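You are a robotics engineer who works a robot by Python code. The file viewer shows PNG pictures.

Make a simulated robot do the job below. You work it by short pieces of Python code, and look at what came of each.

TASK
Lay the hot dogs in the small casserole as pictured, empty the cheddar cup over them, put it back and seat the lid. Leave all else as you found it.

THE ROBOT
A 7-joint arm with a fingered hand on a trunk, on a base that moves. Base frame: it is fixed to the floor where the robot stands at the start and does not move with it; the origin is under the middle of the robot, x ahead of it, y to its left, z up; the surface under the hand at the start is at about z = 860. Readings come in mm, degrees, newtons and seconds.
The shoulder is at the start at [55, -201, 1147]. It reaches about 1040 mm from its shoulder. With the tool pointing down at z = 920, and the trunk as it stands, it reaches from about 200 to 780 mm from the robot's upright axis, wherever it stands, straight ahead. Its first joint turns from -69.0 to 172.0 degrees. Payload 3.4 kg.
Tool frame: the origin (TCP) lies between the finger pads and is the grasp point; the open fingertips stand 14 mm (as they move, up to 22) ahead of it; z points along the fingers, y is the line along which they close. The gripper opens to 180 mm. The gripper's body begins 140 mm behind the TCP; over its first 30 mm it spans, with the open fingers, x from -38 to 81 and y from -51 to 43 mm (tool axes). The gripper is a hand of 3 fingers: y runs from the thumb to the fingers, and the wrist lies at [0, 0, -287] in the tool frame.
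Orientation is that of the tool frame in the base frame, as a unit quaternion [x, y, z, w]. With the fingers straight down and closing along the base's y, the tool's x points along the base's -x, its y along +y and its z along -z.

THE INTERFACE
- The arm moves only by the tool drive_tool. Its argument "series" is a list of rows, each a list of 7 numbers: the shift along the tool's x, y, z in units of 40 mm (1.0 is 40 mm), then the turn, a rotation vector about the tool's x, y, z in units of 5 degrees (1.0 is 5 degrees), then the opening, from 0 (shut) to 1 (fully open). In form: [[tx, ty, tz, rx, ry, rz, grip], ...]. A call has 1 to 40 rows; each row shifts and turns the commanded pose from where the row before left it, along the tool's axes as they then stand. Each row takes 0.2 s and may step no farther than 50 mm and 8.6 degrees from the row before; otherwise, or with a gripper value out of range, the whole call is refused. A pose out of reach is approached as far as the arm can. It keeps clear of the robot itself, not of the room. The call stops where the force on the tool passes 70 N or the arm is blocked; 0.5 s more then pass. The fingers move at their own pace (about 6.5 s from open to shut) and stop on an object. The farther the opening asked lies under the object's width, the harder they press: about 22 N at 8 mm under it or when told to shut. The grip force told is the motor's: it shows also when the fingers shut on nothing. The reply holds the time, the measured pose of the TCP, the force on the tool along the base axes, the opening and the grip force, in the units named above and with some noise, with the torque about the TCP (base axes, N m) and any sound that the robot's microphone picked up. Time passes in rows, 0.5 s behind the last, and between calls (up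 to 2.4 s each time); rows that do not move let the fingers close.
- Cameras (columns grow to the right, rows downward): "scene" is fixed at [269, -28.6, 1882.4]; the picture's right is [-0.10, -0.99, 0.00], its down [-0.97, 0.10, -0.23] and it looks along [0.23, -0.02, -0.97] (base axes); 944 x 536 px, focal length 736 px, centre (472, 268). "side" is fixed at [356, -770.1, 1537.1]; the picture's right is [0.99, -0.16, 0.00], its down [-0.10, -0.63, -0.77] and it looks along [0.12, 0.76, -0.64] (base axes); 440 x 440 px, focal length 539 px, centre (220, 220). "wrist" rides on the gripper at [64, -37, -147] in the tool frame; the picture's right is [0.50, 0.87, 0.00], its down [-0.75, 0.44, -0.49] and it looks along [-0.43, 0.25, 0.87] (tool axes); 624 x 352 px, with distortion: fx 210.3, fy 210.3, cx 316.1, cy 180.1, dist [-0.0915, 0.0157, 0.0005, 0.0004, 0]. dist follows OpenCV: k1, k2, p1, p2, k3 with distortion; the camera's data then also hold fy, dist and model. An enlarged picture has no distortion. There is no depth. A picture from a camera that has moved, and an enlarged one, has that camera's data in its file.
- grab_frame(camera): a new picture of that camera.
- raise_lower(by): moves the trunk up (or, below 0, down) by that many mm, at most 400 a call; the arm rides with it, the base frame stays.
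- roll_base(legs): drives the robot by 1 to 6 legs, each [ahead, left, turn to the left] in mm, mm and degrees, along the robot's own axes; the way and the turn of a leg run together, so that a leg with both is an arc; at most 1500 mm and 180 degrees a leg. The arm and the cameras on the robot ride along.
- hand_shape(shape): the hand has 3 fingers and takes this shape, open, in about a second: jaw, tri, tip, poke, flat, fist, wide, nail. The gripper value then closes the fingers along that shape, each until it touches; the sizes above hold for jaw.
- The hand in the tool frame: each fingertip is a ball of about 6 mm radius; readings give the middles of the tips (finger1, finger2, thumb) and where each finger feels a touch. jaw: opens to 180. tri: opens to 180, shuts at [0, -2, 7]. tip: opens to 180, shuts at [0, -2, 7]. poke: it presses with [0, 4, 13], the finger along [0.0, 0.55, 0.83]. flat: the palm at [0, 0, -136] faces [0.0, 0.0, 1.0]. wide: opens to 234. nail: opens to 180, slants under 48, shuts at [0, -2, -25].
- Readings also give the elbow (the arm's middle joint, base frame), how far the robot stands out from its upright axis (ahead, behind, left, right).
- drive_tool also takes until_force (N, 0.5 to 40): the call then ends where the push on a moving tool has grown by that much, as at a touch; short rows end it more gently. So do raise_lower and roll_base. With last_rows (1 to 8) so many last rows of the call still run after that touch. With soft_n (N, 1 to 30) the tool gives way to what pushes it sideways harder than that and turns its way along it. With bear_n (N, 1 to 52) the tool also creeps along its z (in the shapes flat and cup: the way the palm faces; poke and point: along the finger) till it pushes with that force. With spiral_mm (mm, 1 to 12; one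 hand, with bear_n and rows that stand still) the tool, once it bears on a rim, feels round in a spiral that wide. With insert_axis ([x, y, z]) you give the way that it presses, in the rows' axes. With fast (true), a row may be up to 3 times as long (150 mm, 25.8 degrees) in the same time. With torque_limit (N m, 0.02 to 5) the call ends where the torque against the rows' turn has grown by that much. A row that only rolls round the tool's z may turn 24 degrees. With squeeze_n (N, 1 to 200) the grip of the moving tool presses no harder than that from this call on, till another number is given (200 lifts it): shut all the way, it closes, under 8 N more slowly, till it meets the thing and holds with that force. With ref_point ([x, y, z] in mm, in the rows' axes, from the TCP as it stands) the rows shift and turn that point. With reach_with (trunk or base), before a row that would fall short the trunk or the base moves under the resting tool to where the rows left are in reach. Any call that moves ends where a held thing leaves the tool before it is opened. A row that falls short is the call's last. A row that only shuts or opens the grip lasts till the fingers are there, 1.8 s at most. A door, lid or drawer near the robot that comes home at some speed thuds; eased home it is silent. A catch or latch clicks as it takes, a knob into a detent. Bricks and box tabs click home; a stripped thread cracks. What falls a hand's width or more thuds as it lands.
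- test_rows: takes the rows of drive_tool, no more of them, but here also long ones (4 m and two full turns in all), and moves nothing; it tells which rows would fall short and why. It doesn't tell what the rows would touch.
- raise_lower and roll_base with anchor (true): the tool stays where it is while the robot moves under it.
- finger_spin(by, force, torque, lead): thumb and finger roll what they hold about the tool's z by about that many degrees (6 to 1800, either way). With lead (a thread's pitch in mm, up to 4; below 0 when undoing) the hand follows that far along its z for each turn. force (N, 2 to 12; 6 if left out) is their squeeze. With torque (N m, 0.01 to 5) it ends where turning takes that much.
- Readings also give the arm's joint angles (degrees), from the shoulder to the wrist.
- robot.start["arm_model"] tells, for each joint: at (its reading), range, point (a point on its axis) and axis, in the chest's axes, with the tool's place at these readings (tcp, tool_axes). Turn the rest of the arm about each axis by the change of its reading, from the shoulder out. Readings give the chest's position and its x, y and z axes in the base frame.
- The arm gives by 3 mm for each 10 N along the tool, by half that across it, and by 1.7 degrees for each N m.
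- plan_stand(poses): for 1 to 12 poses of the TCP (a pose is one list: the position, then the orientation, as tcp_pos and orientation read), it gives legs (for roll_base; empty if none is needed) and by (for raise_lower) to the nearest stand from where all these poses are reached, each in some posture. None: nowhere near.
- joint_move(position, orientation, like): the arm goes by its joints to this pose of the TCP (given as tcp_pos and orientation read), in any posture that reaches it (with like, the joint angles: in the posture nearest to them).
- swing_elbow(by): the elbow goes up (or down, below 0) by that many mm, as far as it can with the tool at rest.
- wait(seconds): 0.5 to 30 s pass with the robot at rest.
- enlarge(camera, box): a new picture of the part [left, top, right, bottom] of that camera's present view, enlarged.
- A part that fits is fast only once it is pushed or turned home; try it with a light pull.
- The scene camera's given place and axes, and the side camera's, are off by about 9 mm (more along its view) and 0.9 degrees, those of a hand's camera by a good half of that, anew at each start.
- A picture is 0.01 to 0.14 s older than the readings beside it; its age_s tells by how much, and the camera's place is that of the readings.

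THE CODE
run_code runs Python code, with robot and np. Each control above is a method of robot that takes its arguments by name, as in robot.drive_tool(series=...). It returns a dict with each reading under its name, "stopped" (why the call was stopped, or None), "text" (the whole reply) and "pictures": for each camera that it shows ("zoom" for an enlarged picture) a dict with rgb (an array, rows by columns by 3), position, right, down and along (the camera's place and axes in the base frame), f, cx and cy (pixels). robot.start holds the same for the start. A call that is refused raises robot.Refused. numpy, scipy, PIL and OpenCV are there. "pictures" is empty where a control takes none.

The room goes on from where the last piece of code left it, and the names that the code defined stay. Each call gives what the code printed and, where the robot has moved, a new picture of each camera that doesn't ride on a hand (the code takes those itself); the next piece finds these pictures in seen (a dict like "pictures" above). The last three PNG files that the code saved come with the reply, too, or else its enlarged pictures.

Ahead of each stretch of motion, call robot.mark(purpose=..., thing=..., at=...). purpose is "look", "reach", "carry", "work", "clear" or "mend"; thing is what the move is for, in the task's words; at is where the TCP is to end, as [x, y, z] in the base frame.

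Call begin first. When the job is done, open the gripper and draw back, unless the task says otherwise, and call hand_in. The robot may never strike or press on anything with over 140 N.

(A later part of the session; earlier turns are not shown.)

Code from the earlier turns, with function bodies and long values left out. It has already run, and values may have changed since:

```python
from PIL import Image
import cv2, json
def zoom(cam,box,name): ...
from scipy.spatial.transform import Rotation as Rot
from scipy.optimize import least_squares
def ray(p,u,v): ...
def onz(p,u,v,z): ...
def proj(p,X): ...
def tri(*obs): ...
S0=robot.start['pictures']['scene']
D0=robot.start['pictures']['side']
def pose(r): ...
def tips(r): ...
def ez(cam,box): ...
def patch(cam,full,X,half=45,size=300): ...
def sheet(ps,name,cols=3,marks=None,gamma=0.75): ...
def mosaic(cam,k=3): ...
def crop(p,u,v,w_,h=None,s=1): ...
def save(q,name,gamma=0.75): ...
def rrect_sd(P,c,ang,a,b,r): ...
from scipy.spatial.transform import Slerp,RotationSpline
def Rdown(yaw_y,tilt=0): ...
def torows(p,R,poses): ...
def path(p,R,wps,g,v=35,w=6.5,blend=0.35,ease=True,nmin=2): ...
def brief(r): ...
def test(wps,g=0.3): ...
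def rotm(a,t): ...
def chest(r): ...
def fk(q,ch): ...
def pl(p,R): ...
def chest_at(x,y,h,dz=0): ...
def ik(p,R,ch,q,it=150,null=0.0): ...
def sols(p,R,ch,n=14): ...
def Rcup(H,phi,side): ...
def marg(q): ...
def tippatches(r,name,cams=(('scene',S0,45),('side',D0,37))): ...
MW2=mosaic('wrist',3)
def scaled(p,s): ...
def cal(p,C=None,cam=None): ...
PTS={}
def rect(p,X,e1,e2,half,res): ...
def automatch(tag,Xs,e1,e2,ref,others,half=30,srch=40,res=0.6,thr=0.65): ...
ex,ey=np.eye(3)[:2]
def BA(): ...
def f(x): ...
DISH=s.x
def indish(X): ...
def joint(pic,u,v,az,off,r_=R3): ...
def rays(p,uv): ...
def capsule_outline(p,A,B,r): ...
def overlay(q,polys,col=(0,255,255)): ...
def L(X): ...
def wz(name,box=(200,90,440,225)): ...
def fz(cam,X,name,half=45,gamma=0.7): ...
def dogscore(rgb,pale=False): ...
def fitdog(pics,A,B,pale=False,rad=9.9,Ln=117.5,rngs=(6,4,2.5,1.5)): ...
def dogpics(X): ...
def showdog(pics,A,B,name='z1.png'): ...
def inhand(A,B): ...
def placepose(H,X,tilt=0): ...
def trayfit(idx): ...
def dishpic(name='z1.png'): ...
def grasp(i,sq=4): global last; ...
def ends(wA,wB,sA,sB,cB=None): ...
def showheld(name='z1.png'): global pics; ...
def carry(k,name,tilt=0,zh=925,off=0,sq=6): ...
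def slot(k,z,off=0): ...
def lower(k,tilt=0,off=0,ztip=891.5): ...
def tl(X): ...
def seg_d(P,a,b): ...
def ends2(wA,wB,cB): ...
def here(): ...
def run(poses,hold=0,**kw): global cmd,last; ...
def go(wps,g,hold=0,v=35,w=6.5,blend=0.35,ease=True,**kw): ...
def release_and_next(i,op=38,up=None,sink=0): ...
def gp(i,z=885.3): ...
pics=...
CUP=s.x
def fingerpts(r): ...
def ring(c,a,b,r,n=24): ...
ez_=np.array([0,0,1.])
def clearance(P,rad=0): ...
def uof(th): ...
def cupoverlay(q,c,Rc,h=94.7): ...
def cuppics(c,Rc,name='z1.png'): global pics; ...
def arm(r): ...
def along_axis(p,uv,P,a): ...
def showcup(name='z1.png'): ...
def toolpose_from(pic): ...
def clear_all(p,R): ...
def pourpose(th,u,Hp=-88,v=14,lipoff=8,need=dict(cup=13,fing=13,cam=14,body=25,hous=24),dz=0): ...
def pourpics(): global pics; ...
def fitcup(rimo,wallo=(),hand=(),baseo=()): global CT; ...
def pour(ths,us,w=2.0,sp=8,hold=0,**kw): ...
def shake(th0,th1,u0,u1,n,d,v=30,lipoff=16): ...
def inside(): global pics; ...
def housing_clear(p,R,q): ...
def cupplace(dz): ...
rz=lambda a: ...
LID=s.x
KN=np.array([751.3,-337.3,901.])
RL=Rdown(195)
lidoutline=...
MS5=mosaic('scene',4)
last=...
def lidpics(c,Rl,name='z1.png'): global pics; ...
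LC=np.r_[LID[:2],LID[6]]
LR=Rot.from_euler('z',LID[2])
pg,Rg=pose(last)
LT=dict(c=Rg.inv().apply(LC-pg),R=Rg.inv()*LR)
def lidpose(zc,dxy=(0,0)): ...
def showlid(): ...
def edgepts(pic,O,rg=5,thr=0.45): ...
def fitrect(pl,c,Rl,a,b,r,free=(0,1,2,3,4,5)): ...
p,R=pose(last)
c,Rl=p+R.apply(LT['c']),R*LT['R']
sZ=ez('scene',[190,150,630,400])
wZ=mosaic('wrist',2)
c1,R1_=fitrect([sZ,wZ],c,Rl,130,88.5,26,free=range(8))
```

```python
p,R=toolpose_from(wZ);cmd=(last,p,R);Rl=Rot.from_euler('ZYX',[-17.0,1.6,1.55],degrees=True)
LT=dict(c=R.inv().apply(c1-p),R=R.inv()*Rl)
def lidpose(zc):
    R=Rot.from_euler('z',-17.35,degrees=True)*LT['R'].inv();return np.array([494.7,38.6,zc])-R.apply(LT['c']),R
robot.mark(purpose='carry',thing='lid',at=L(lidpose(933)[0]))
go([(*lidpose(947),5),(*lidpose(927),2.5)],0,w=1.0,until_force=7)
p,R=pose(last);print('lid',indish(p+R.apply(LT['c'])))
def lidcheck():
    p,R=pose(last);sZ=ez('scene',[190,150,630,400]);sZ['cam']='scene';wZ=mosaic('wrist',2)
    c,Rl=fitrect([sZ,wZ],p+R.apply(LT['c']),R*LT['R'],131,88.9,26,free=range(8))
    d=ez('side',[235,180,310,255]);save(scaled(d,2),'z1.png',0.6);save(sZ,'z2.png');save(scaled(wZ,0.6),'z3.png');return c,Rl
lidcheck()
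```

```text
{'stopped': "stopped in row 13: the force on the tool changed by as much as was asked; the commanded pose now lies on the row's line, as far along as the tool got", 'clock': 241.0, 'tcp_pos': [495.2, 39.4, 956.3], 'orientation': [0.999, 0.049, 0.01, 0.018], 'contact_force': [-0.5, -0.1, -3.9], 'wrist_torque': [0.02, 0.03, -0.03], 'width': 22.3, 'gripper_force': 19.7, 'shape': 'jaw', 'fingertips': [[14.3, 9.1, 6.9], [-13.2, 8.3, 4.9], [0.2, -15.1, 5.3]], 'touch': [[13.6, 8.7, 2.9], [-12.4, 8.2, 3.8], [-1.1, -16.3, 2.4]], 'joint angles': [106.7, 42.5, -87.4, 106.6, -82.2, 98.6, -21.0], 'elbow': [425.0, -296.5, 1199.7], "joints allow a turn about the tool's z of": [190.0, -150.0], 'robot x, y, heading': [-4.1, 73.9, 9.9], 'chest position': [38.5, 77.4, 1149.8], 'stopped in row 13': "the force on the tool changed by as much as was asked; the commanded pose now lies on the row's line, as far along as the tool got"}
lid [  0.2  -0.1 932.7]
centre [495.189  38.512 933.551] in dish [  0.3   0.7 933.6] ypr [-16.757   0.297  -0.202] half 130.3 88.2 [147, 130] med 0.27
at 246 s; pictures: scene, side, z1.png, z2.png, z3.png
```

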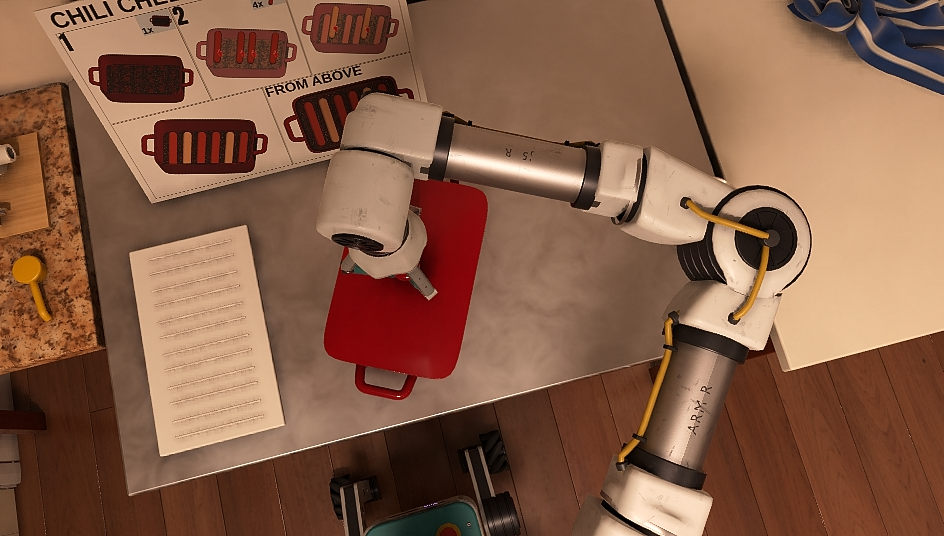

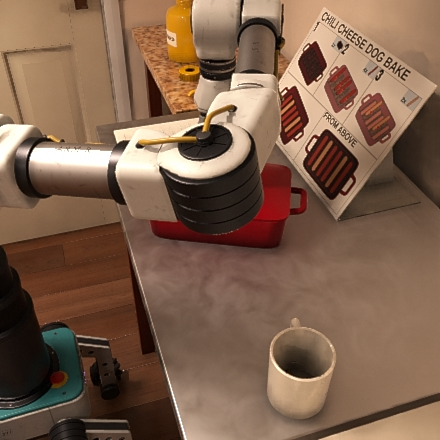

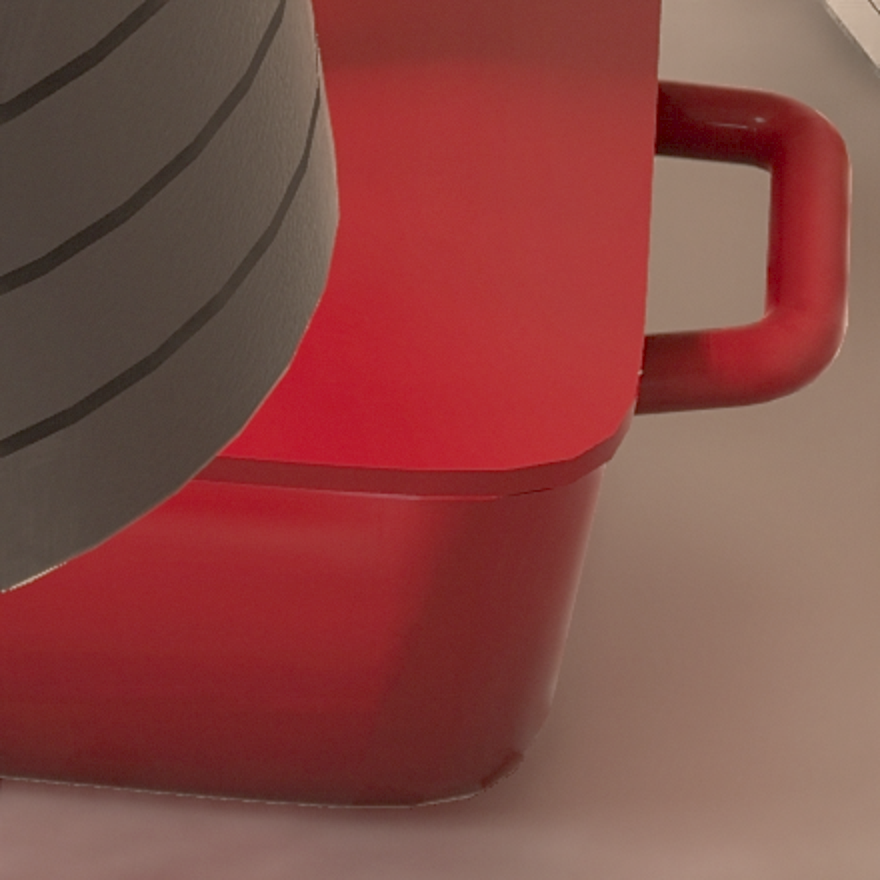

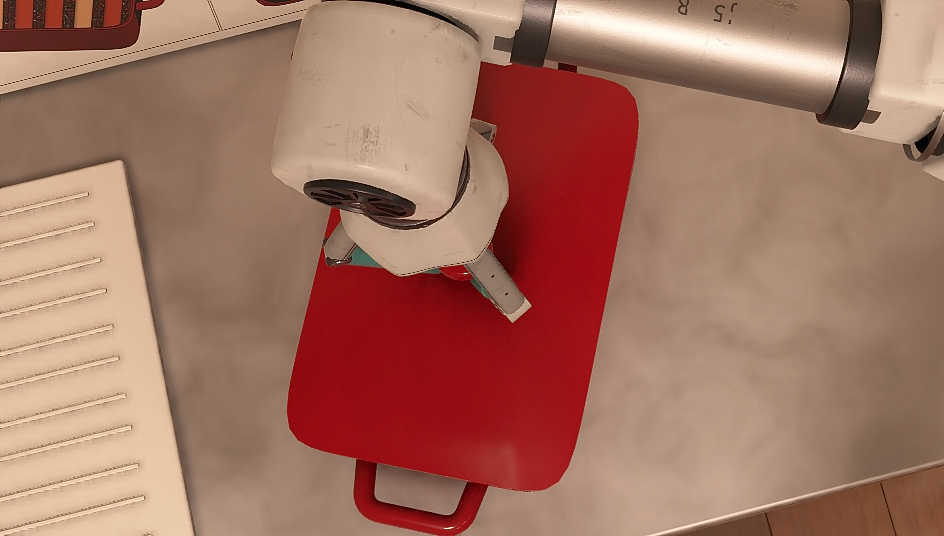

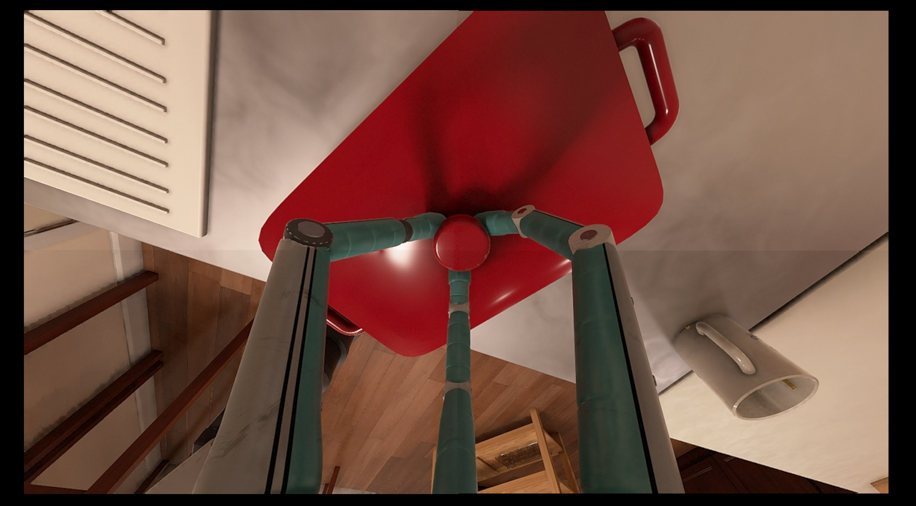

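```python
p,R=pose(last);cmd=None
robot.mark(purpose='work',thing='lid',at=L(p-[0,0,3]))
run([(p-[0,0,1.5],R,0),(p-[0,0,3],R,0)],hold=2)
p,R=pose(last);end=np.array([420,-220,1075.])
robot.mark(purpose='clear',thing='lid',at=L(end))
run([(p+[0,0,0.5],R,62/180)],hold=2)
if last['width']>50:
    p,R=here();P=path(p,R,[(p+[0,0,85],R,14),(end,Rdown(255))],lambda s:(62+s*60)/180,v=28,blend=0.48)
    t=robot.test_rows(series=torows(p,R,P))['text'];print(t)
    if t.startswith('every'): run(P)
sZ=ez('scene',[190,150,630,400]);sZ['cam']='scene'
fitrect([sZ],np.array([495,38.5,933.]),Rot.from_euler('z',-17,degrees=True),130.5,88.4,26,free=(0,1,5,6,7))
save(sZ,'z2.png');d=ez('side',[130,120,315,305]);save(scaled(d,2.2),'z1.png',0.65);wZ=mosaic('wrist',2);save(scaled(wZ,0.7),'z3.png')
```

```text
{'stopped': None, 'clock': 247.7, 'tcp_pos': [495.1, 39.7, 956.2], 'orientation': [0.999, 0.047, 0.011, 0.019], 'contact_force': [2.2, -1.9, 3.6], 'mean force': [2.03, -0.91, 2.47], 'wrist_torque': [-0.01, 0.05, -0.02], 'width': 22.7, 'gripper_force': 20.5, 'shape': 'jaw', 'fingertips': [[14.3, 9.1, 6.9], [-12.8, 7.7, 6.2], [0.2, -15.1, 5.3]], 'touch': [[14.1, 8.8, 4.0], [-12.6, 8.4, 3.8], [-1.1, -16.4, 2.6]], 'joint angles': [106.7, 42.5, -87.4, 106.6, -82.3, 98.6, -20.9], 'elbow': [425.4, -292.2, 1201.9], "joints allow a turn about the tool's z of": [190.0, -150.0], 'robot x, y, heading': [-4.0, 74.0, 9.9], 'chest position': [38.2, 77.2, 1150.0]}
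{'stopped': None, 'clock': 252.1, 'tcp_pos': [495.4, 39.6, 958.5], 'orientation': [0.999, 0.048, 0.011, 0.014], 'contact_force': [0.4, -3.7, 11.1], 'mean force': [0.39, -3.22, 9.79], 'wrist_torque': [0.37, 0.05, -0.02], 'width': 62.1, 'gripper_force': 0.0, 'shape': 'jaw', 'fingertips': [[31.8, 18.2, 8.2], [-31.9, 19.1, 6.8], [-0.2, -38.3, 8.2]], 'touch': [None, None, [-3.9, -41.4, 13.7]], 'joint angles': [106.6, 42.9, -87.0, 106.6, -82.2, 98.3, -21.3], 'elbow': [425.5, -298.4, 1197.0], "joints allow a turn about the tool's z of": [190.0, -150.0], 'robot x, y, heading': [-4.0, 73.9, 9.9], 'chest position': [37.5, 76.5, 1148.9]}
every row is in reach
fingertips at the last pose, as now bent (base frame): [[445.0, -245.0, 1066.0], [383.0, -228.0, 1066.0], [429.0, -181.0, 1065.0]]
{'stopped': None, 'clock': 257.1, 'tcp_pos': [419.2, -218.1, 1074.3], 'orientation': [0.991, -0.133, 0.0, 0.006], 'contact_force': [0.7, -0.3, 0.2], 'wrist_torque': [-0.01, 0.0, 0.0], 'width': 121.2, 'gripper_force': 0.1, 'shape': 'jaw', 'fingertips': [[58.1, 33.1, 8.4], [-58.0, 33.2, 7.4], [-0.1, -66.5, 7.2]], 'joint angles': [139.4, 80.0, -101.6, 114.1, -70.6, 115.0, -27.4], 'elbow': [226.1, -468.7, 1210.6], "joints allow a turn about the tool's z of": [200.0, -140.0], 'robot x, y, heading': [-4.0, 74.0, 9.9], 'chest position': [37.2, 75.3, 1148.3]}
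centre [495.584  39.701 933.   ] in dish [  0.3   1.9 933. ] ypr [-16.996   0.      0.   ] half 130.8 89.0 [188] med 0.39
at 257 s; pictures: scene, side, z2.png, z1.png, z3.png
```

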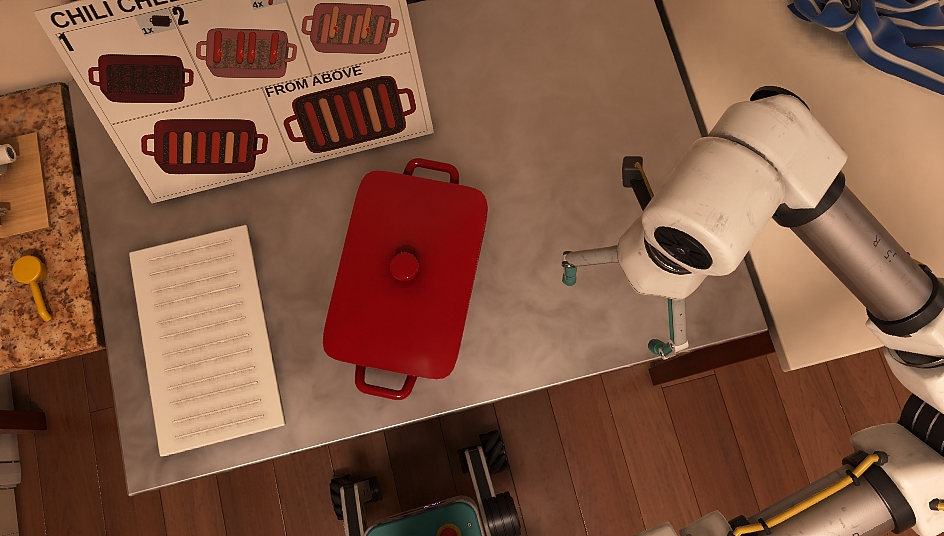

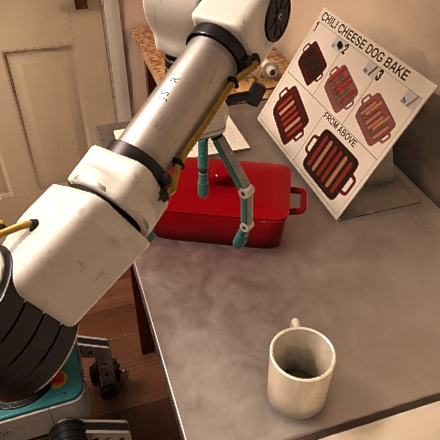

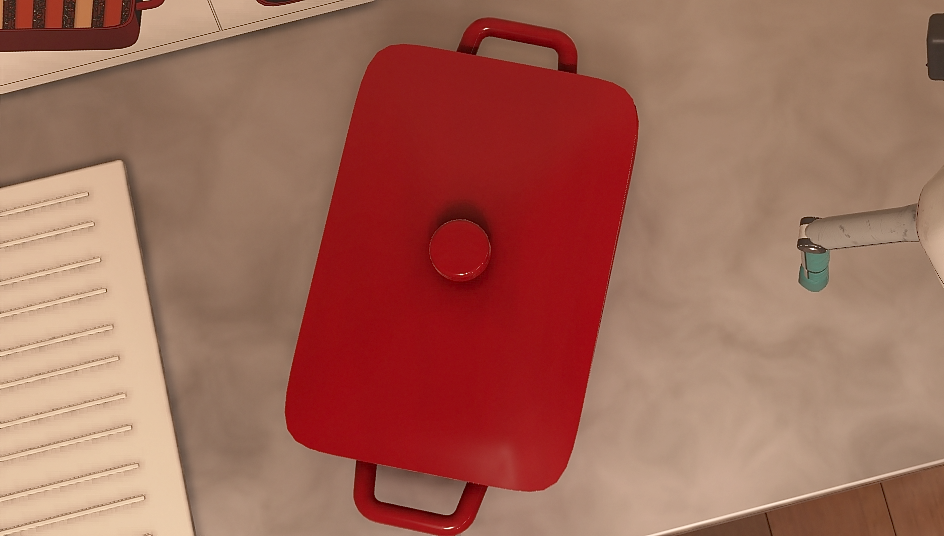

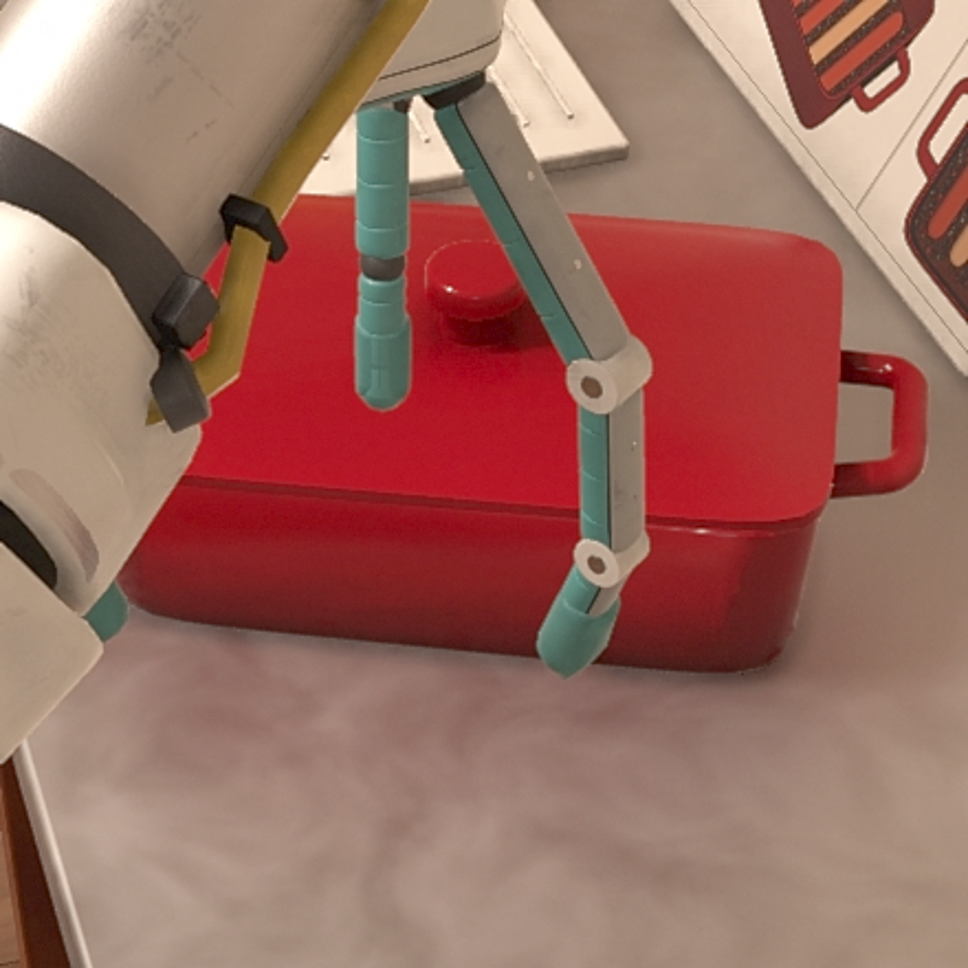

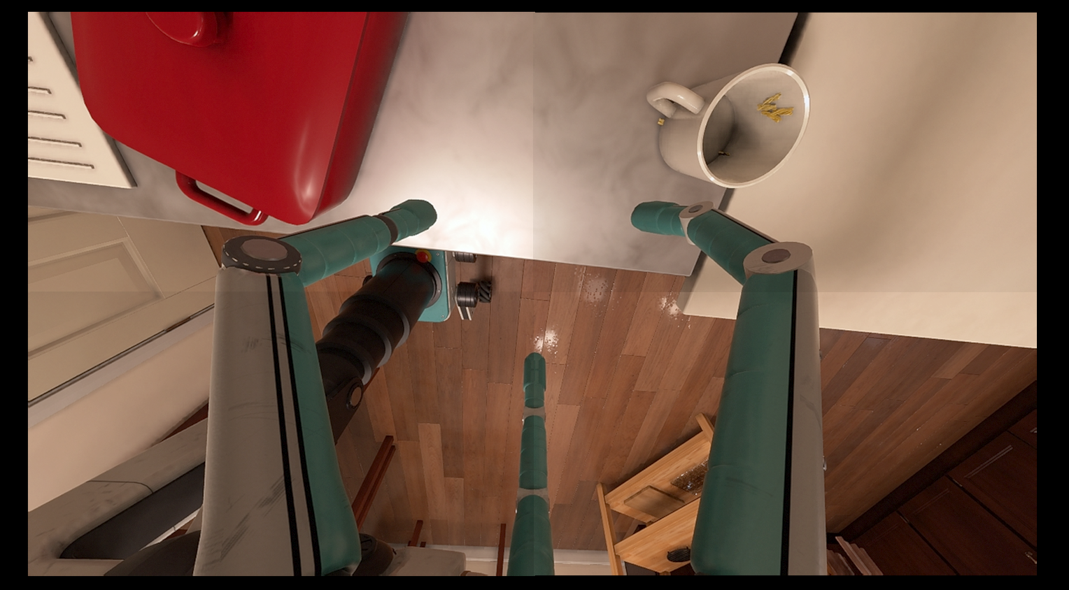

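```python
fitrect([sZ,wZ],np.array([495.5,39.5,933.]),Rot.from_euler('z',-17,degrees=True),130.5,88.4,26,free=(0,1,2,3,4,5))
a=ez('wrist',[90,0,270,135]);save(scaled(a,1.8),'z1.png',0.55)
d=ez('side',[160,165,290,295]);d['cam']='side';d=scaled(d,2.2);save(overlay(d,[proj(cal(d),lidoutline([495.5,39.5],np.radians(-17),934,130.3,88.2))]),'z2.png',0.55)
S9=robot.grab_frame(camera='scene')['pictures']['scene'];Image.fromarray((S9['rgb']//2+S0['rgb']//2)).save('z3.png')
print('tray corner',onz(cal(sZ),123,160,868),'was',PTS['trayFR'])
```

```text
centre [494.697  39.424 937.371] in dish [ -0.5   1.4 937.4] ypr [-16.86    0.282  -0.078] half 130.5 88.4 [188, 40] med 0.39
tray corner [601.997 265.692 868.   ] was [593.176 264.816 867.571]
at 257 s; pictures: z1.png, z2.png, z3.png
```

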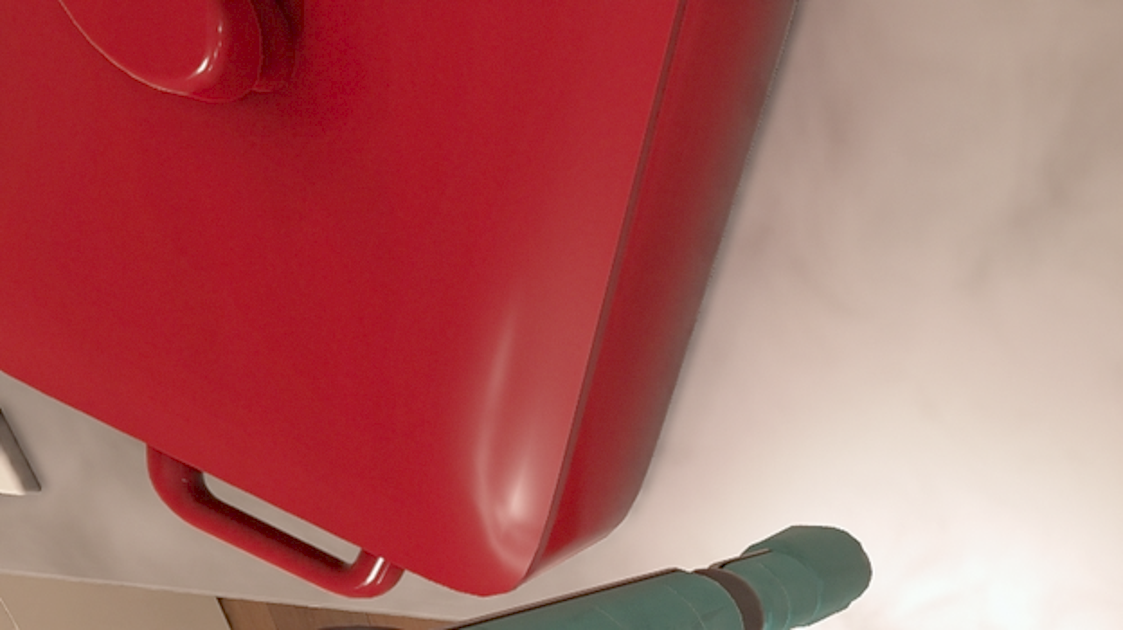

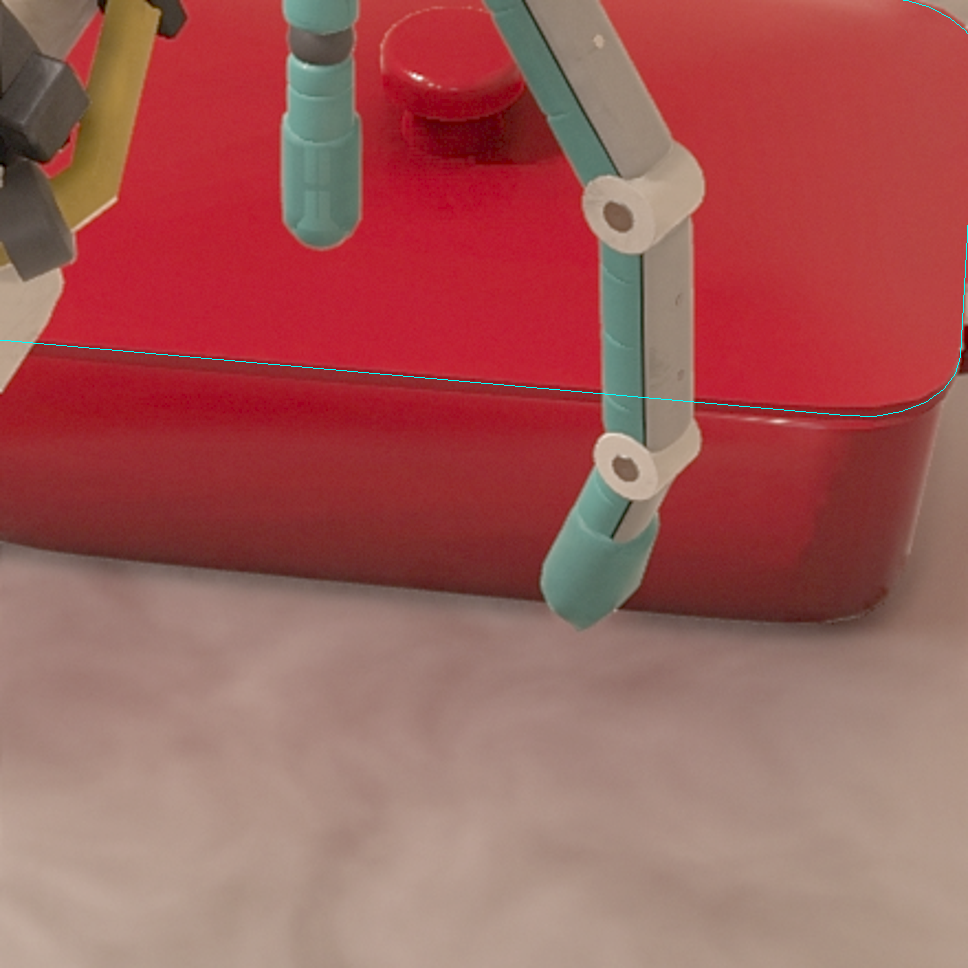

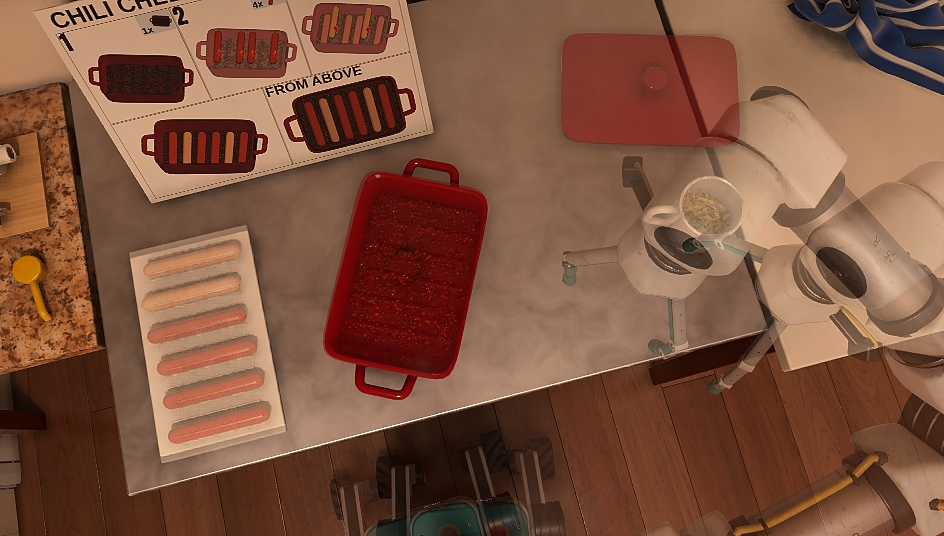

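Request:
hand_in()

```text
Handed in.
```

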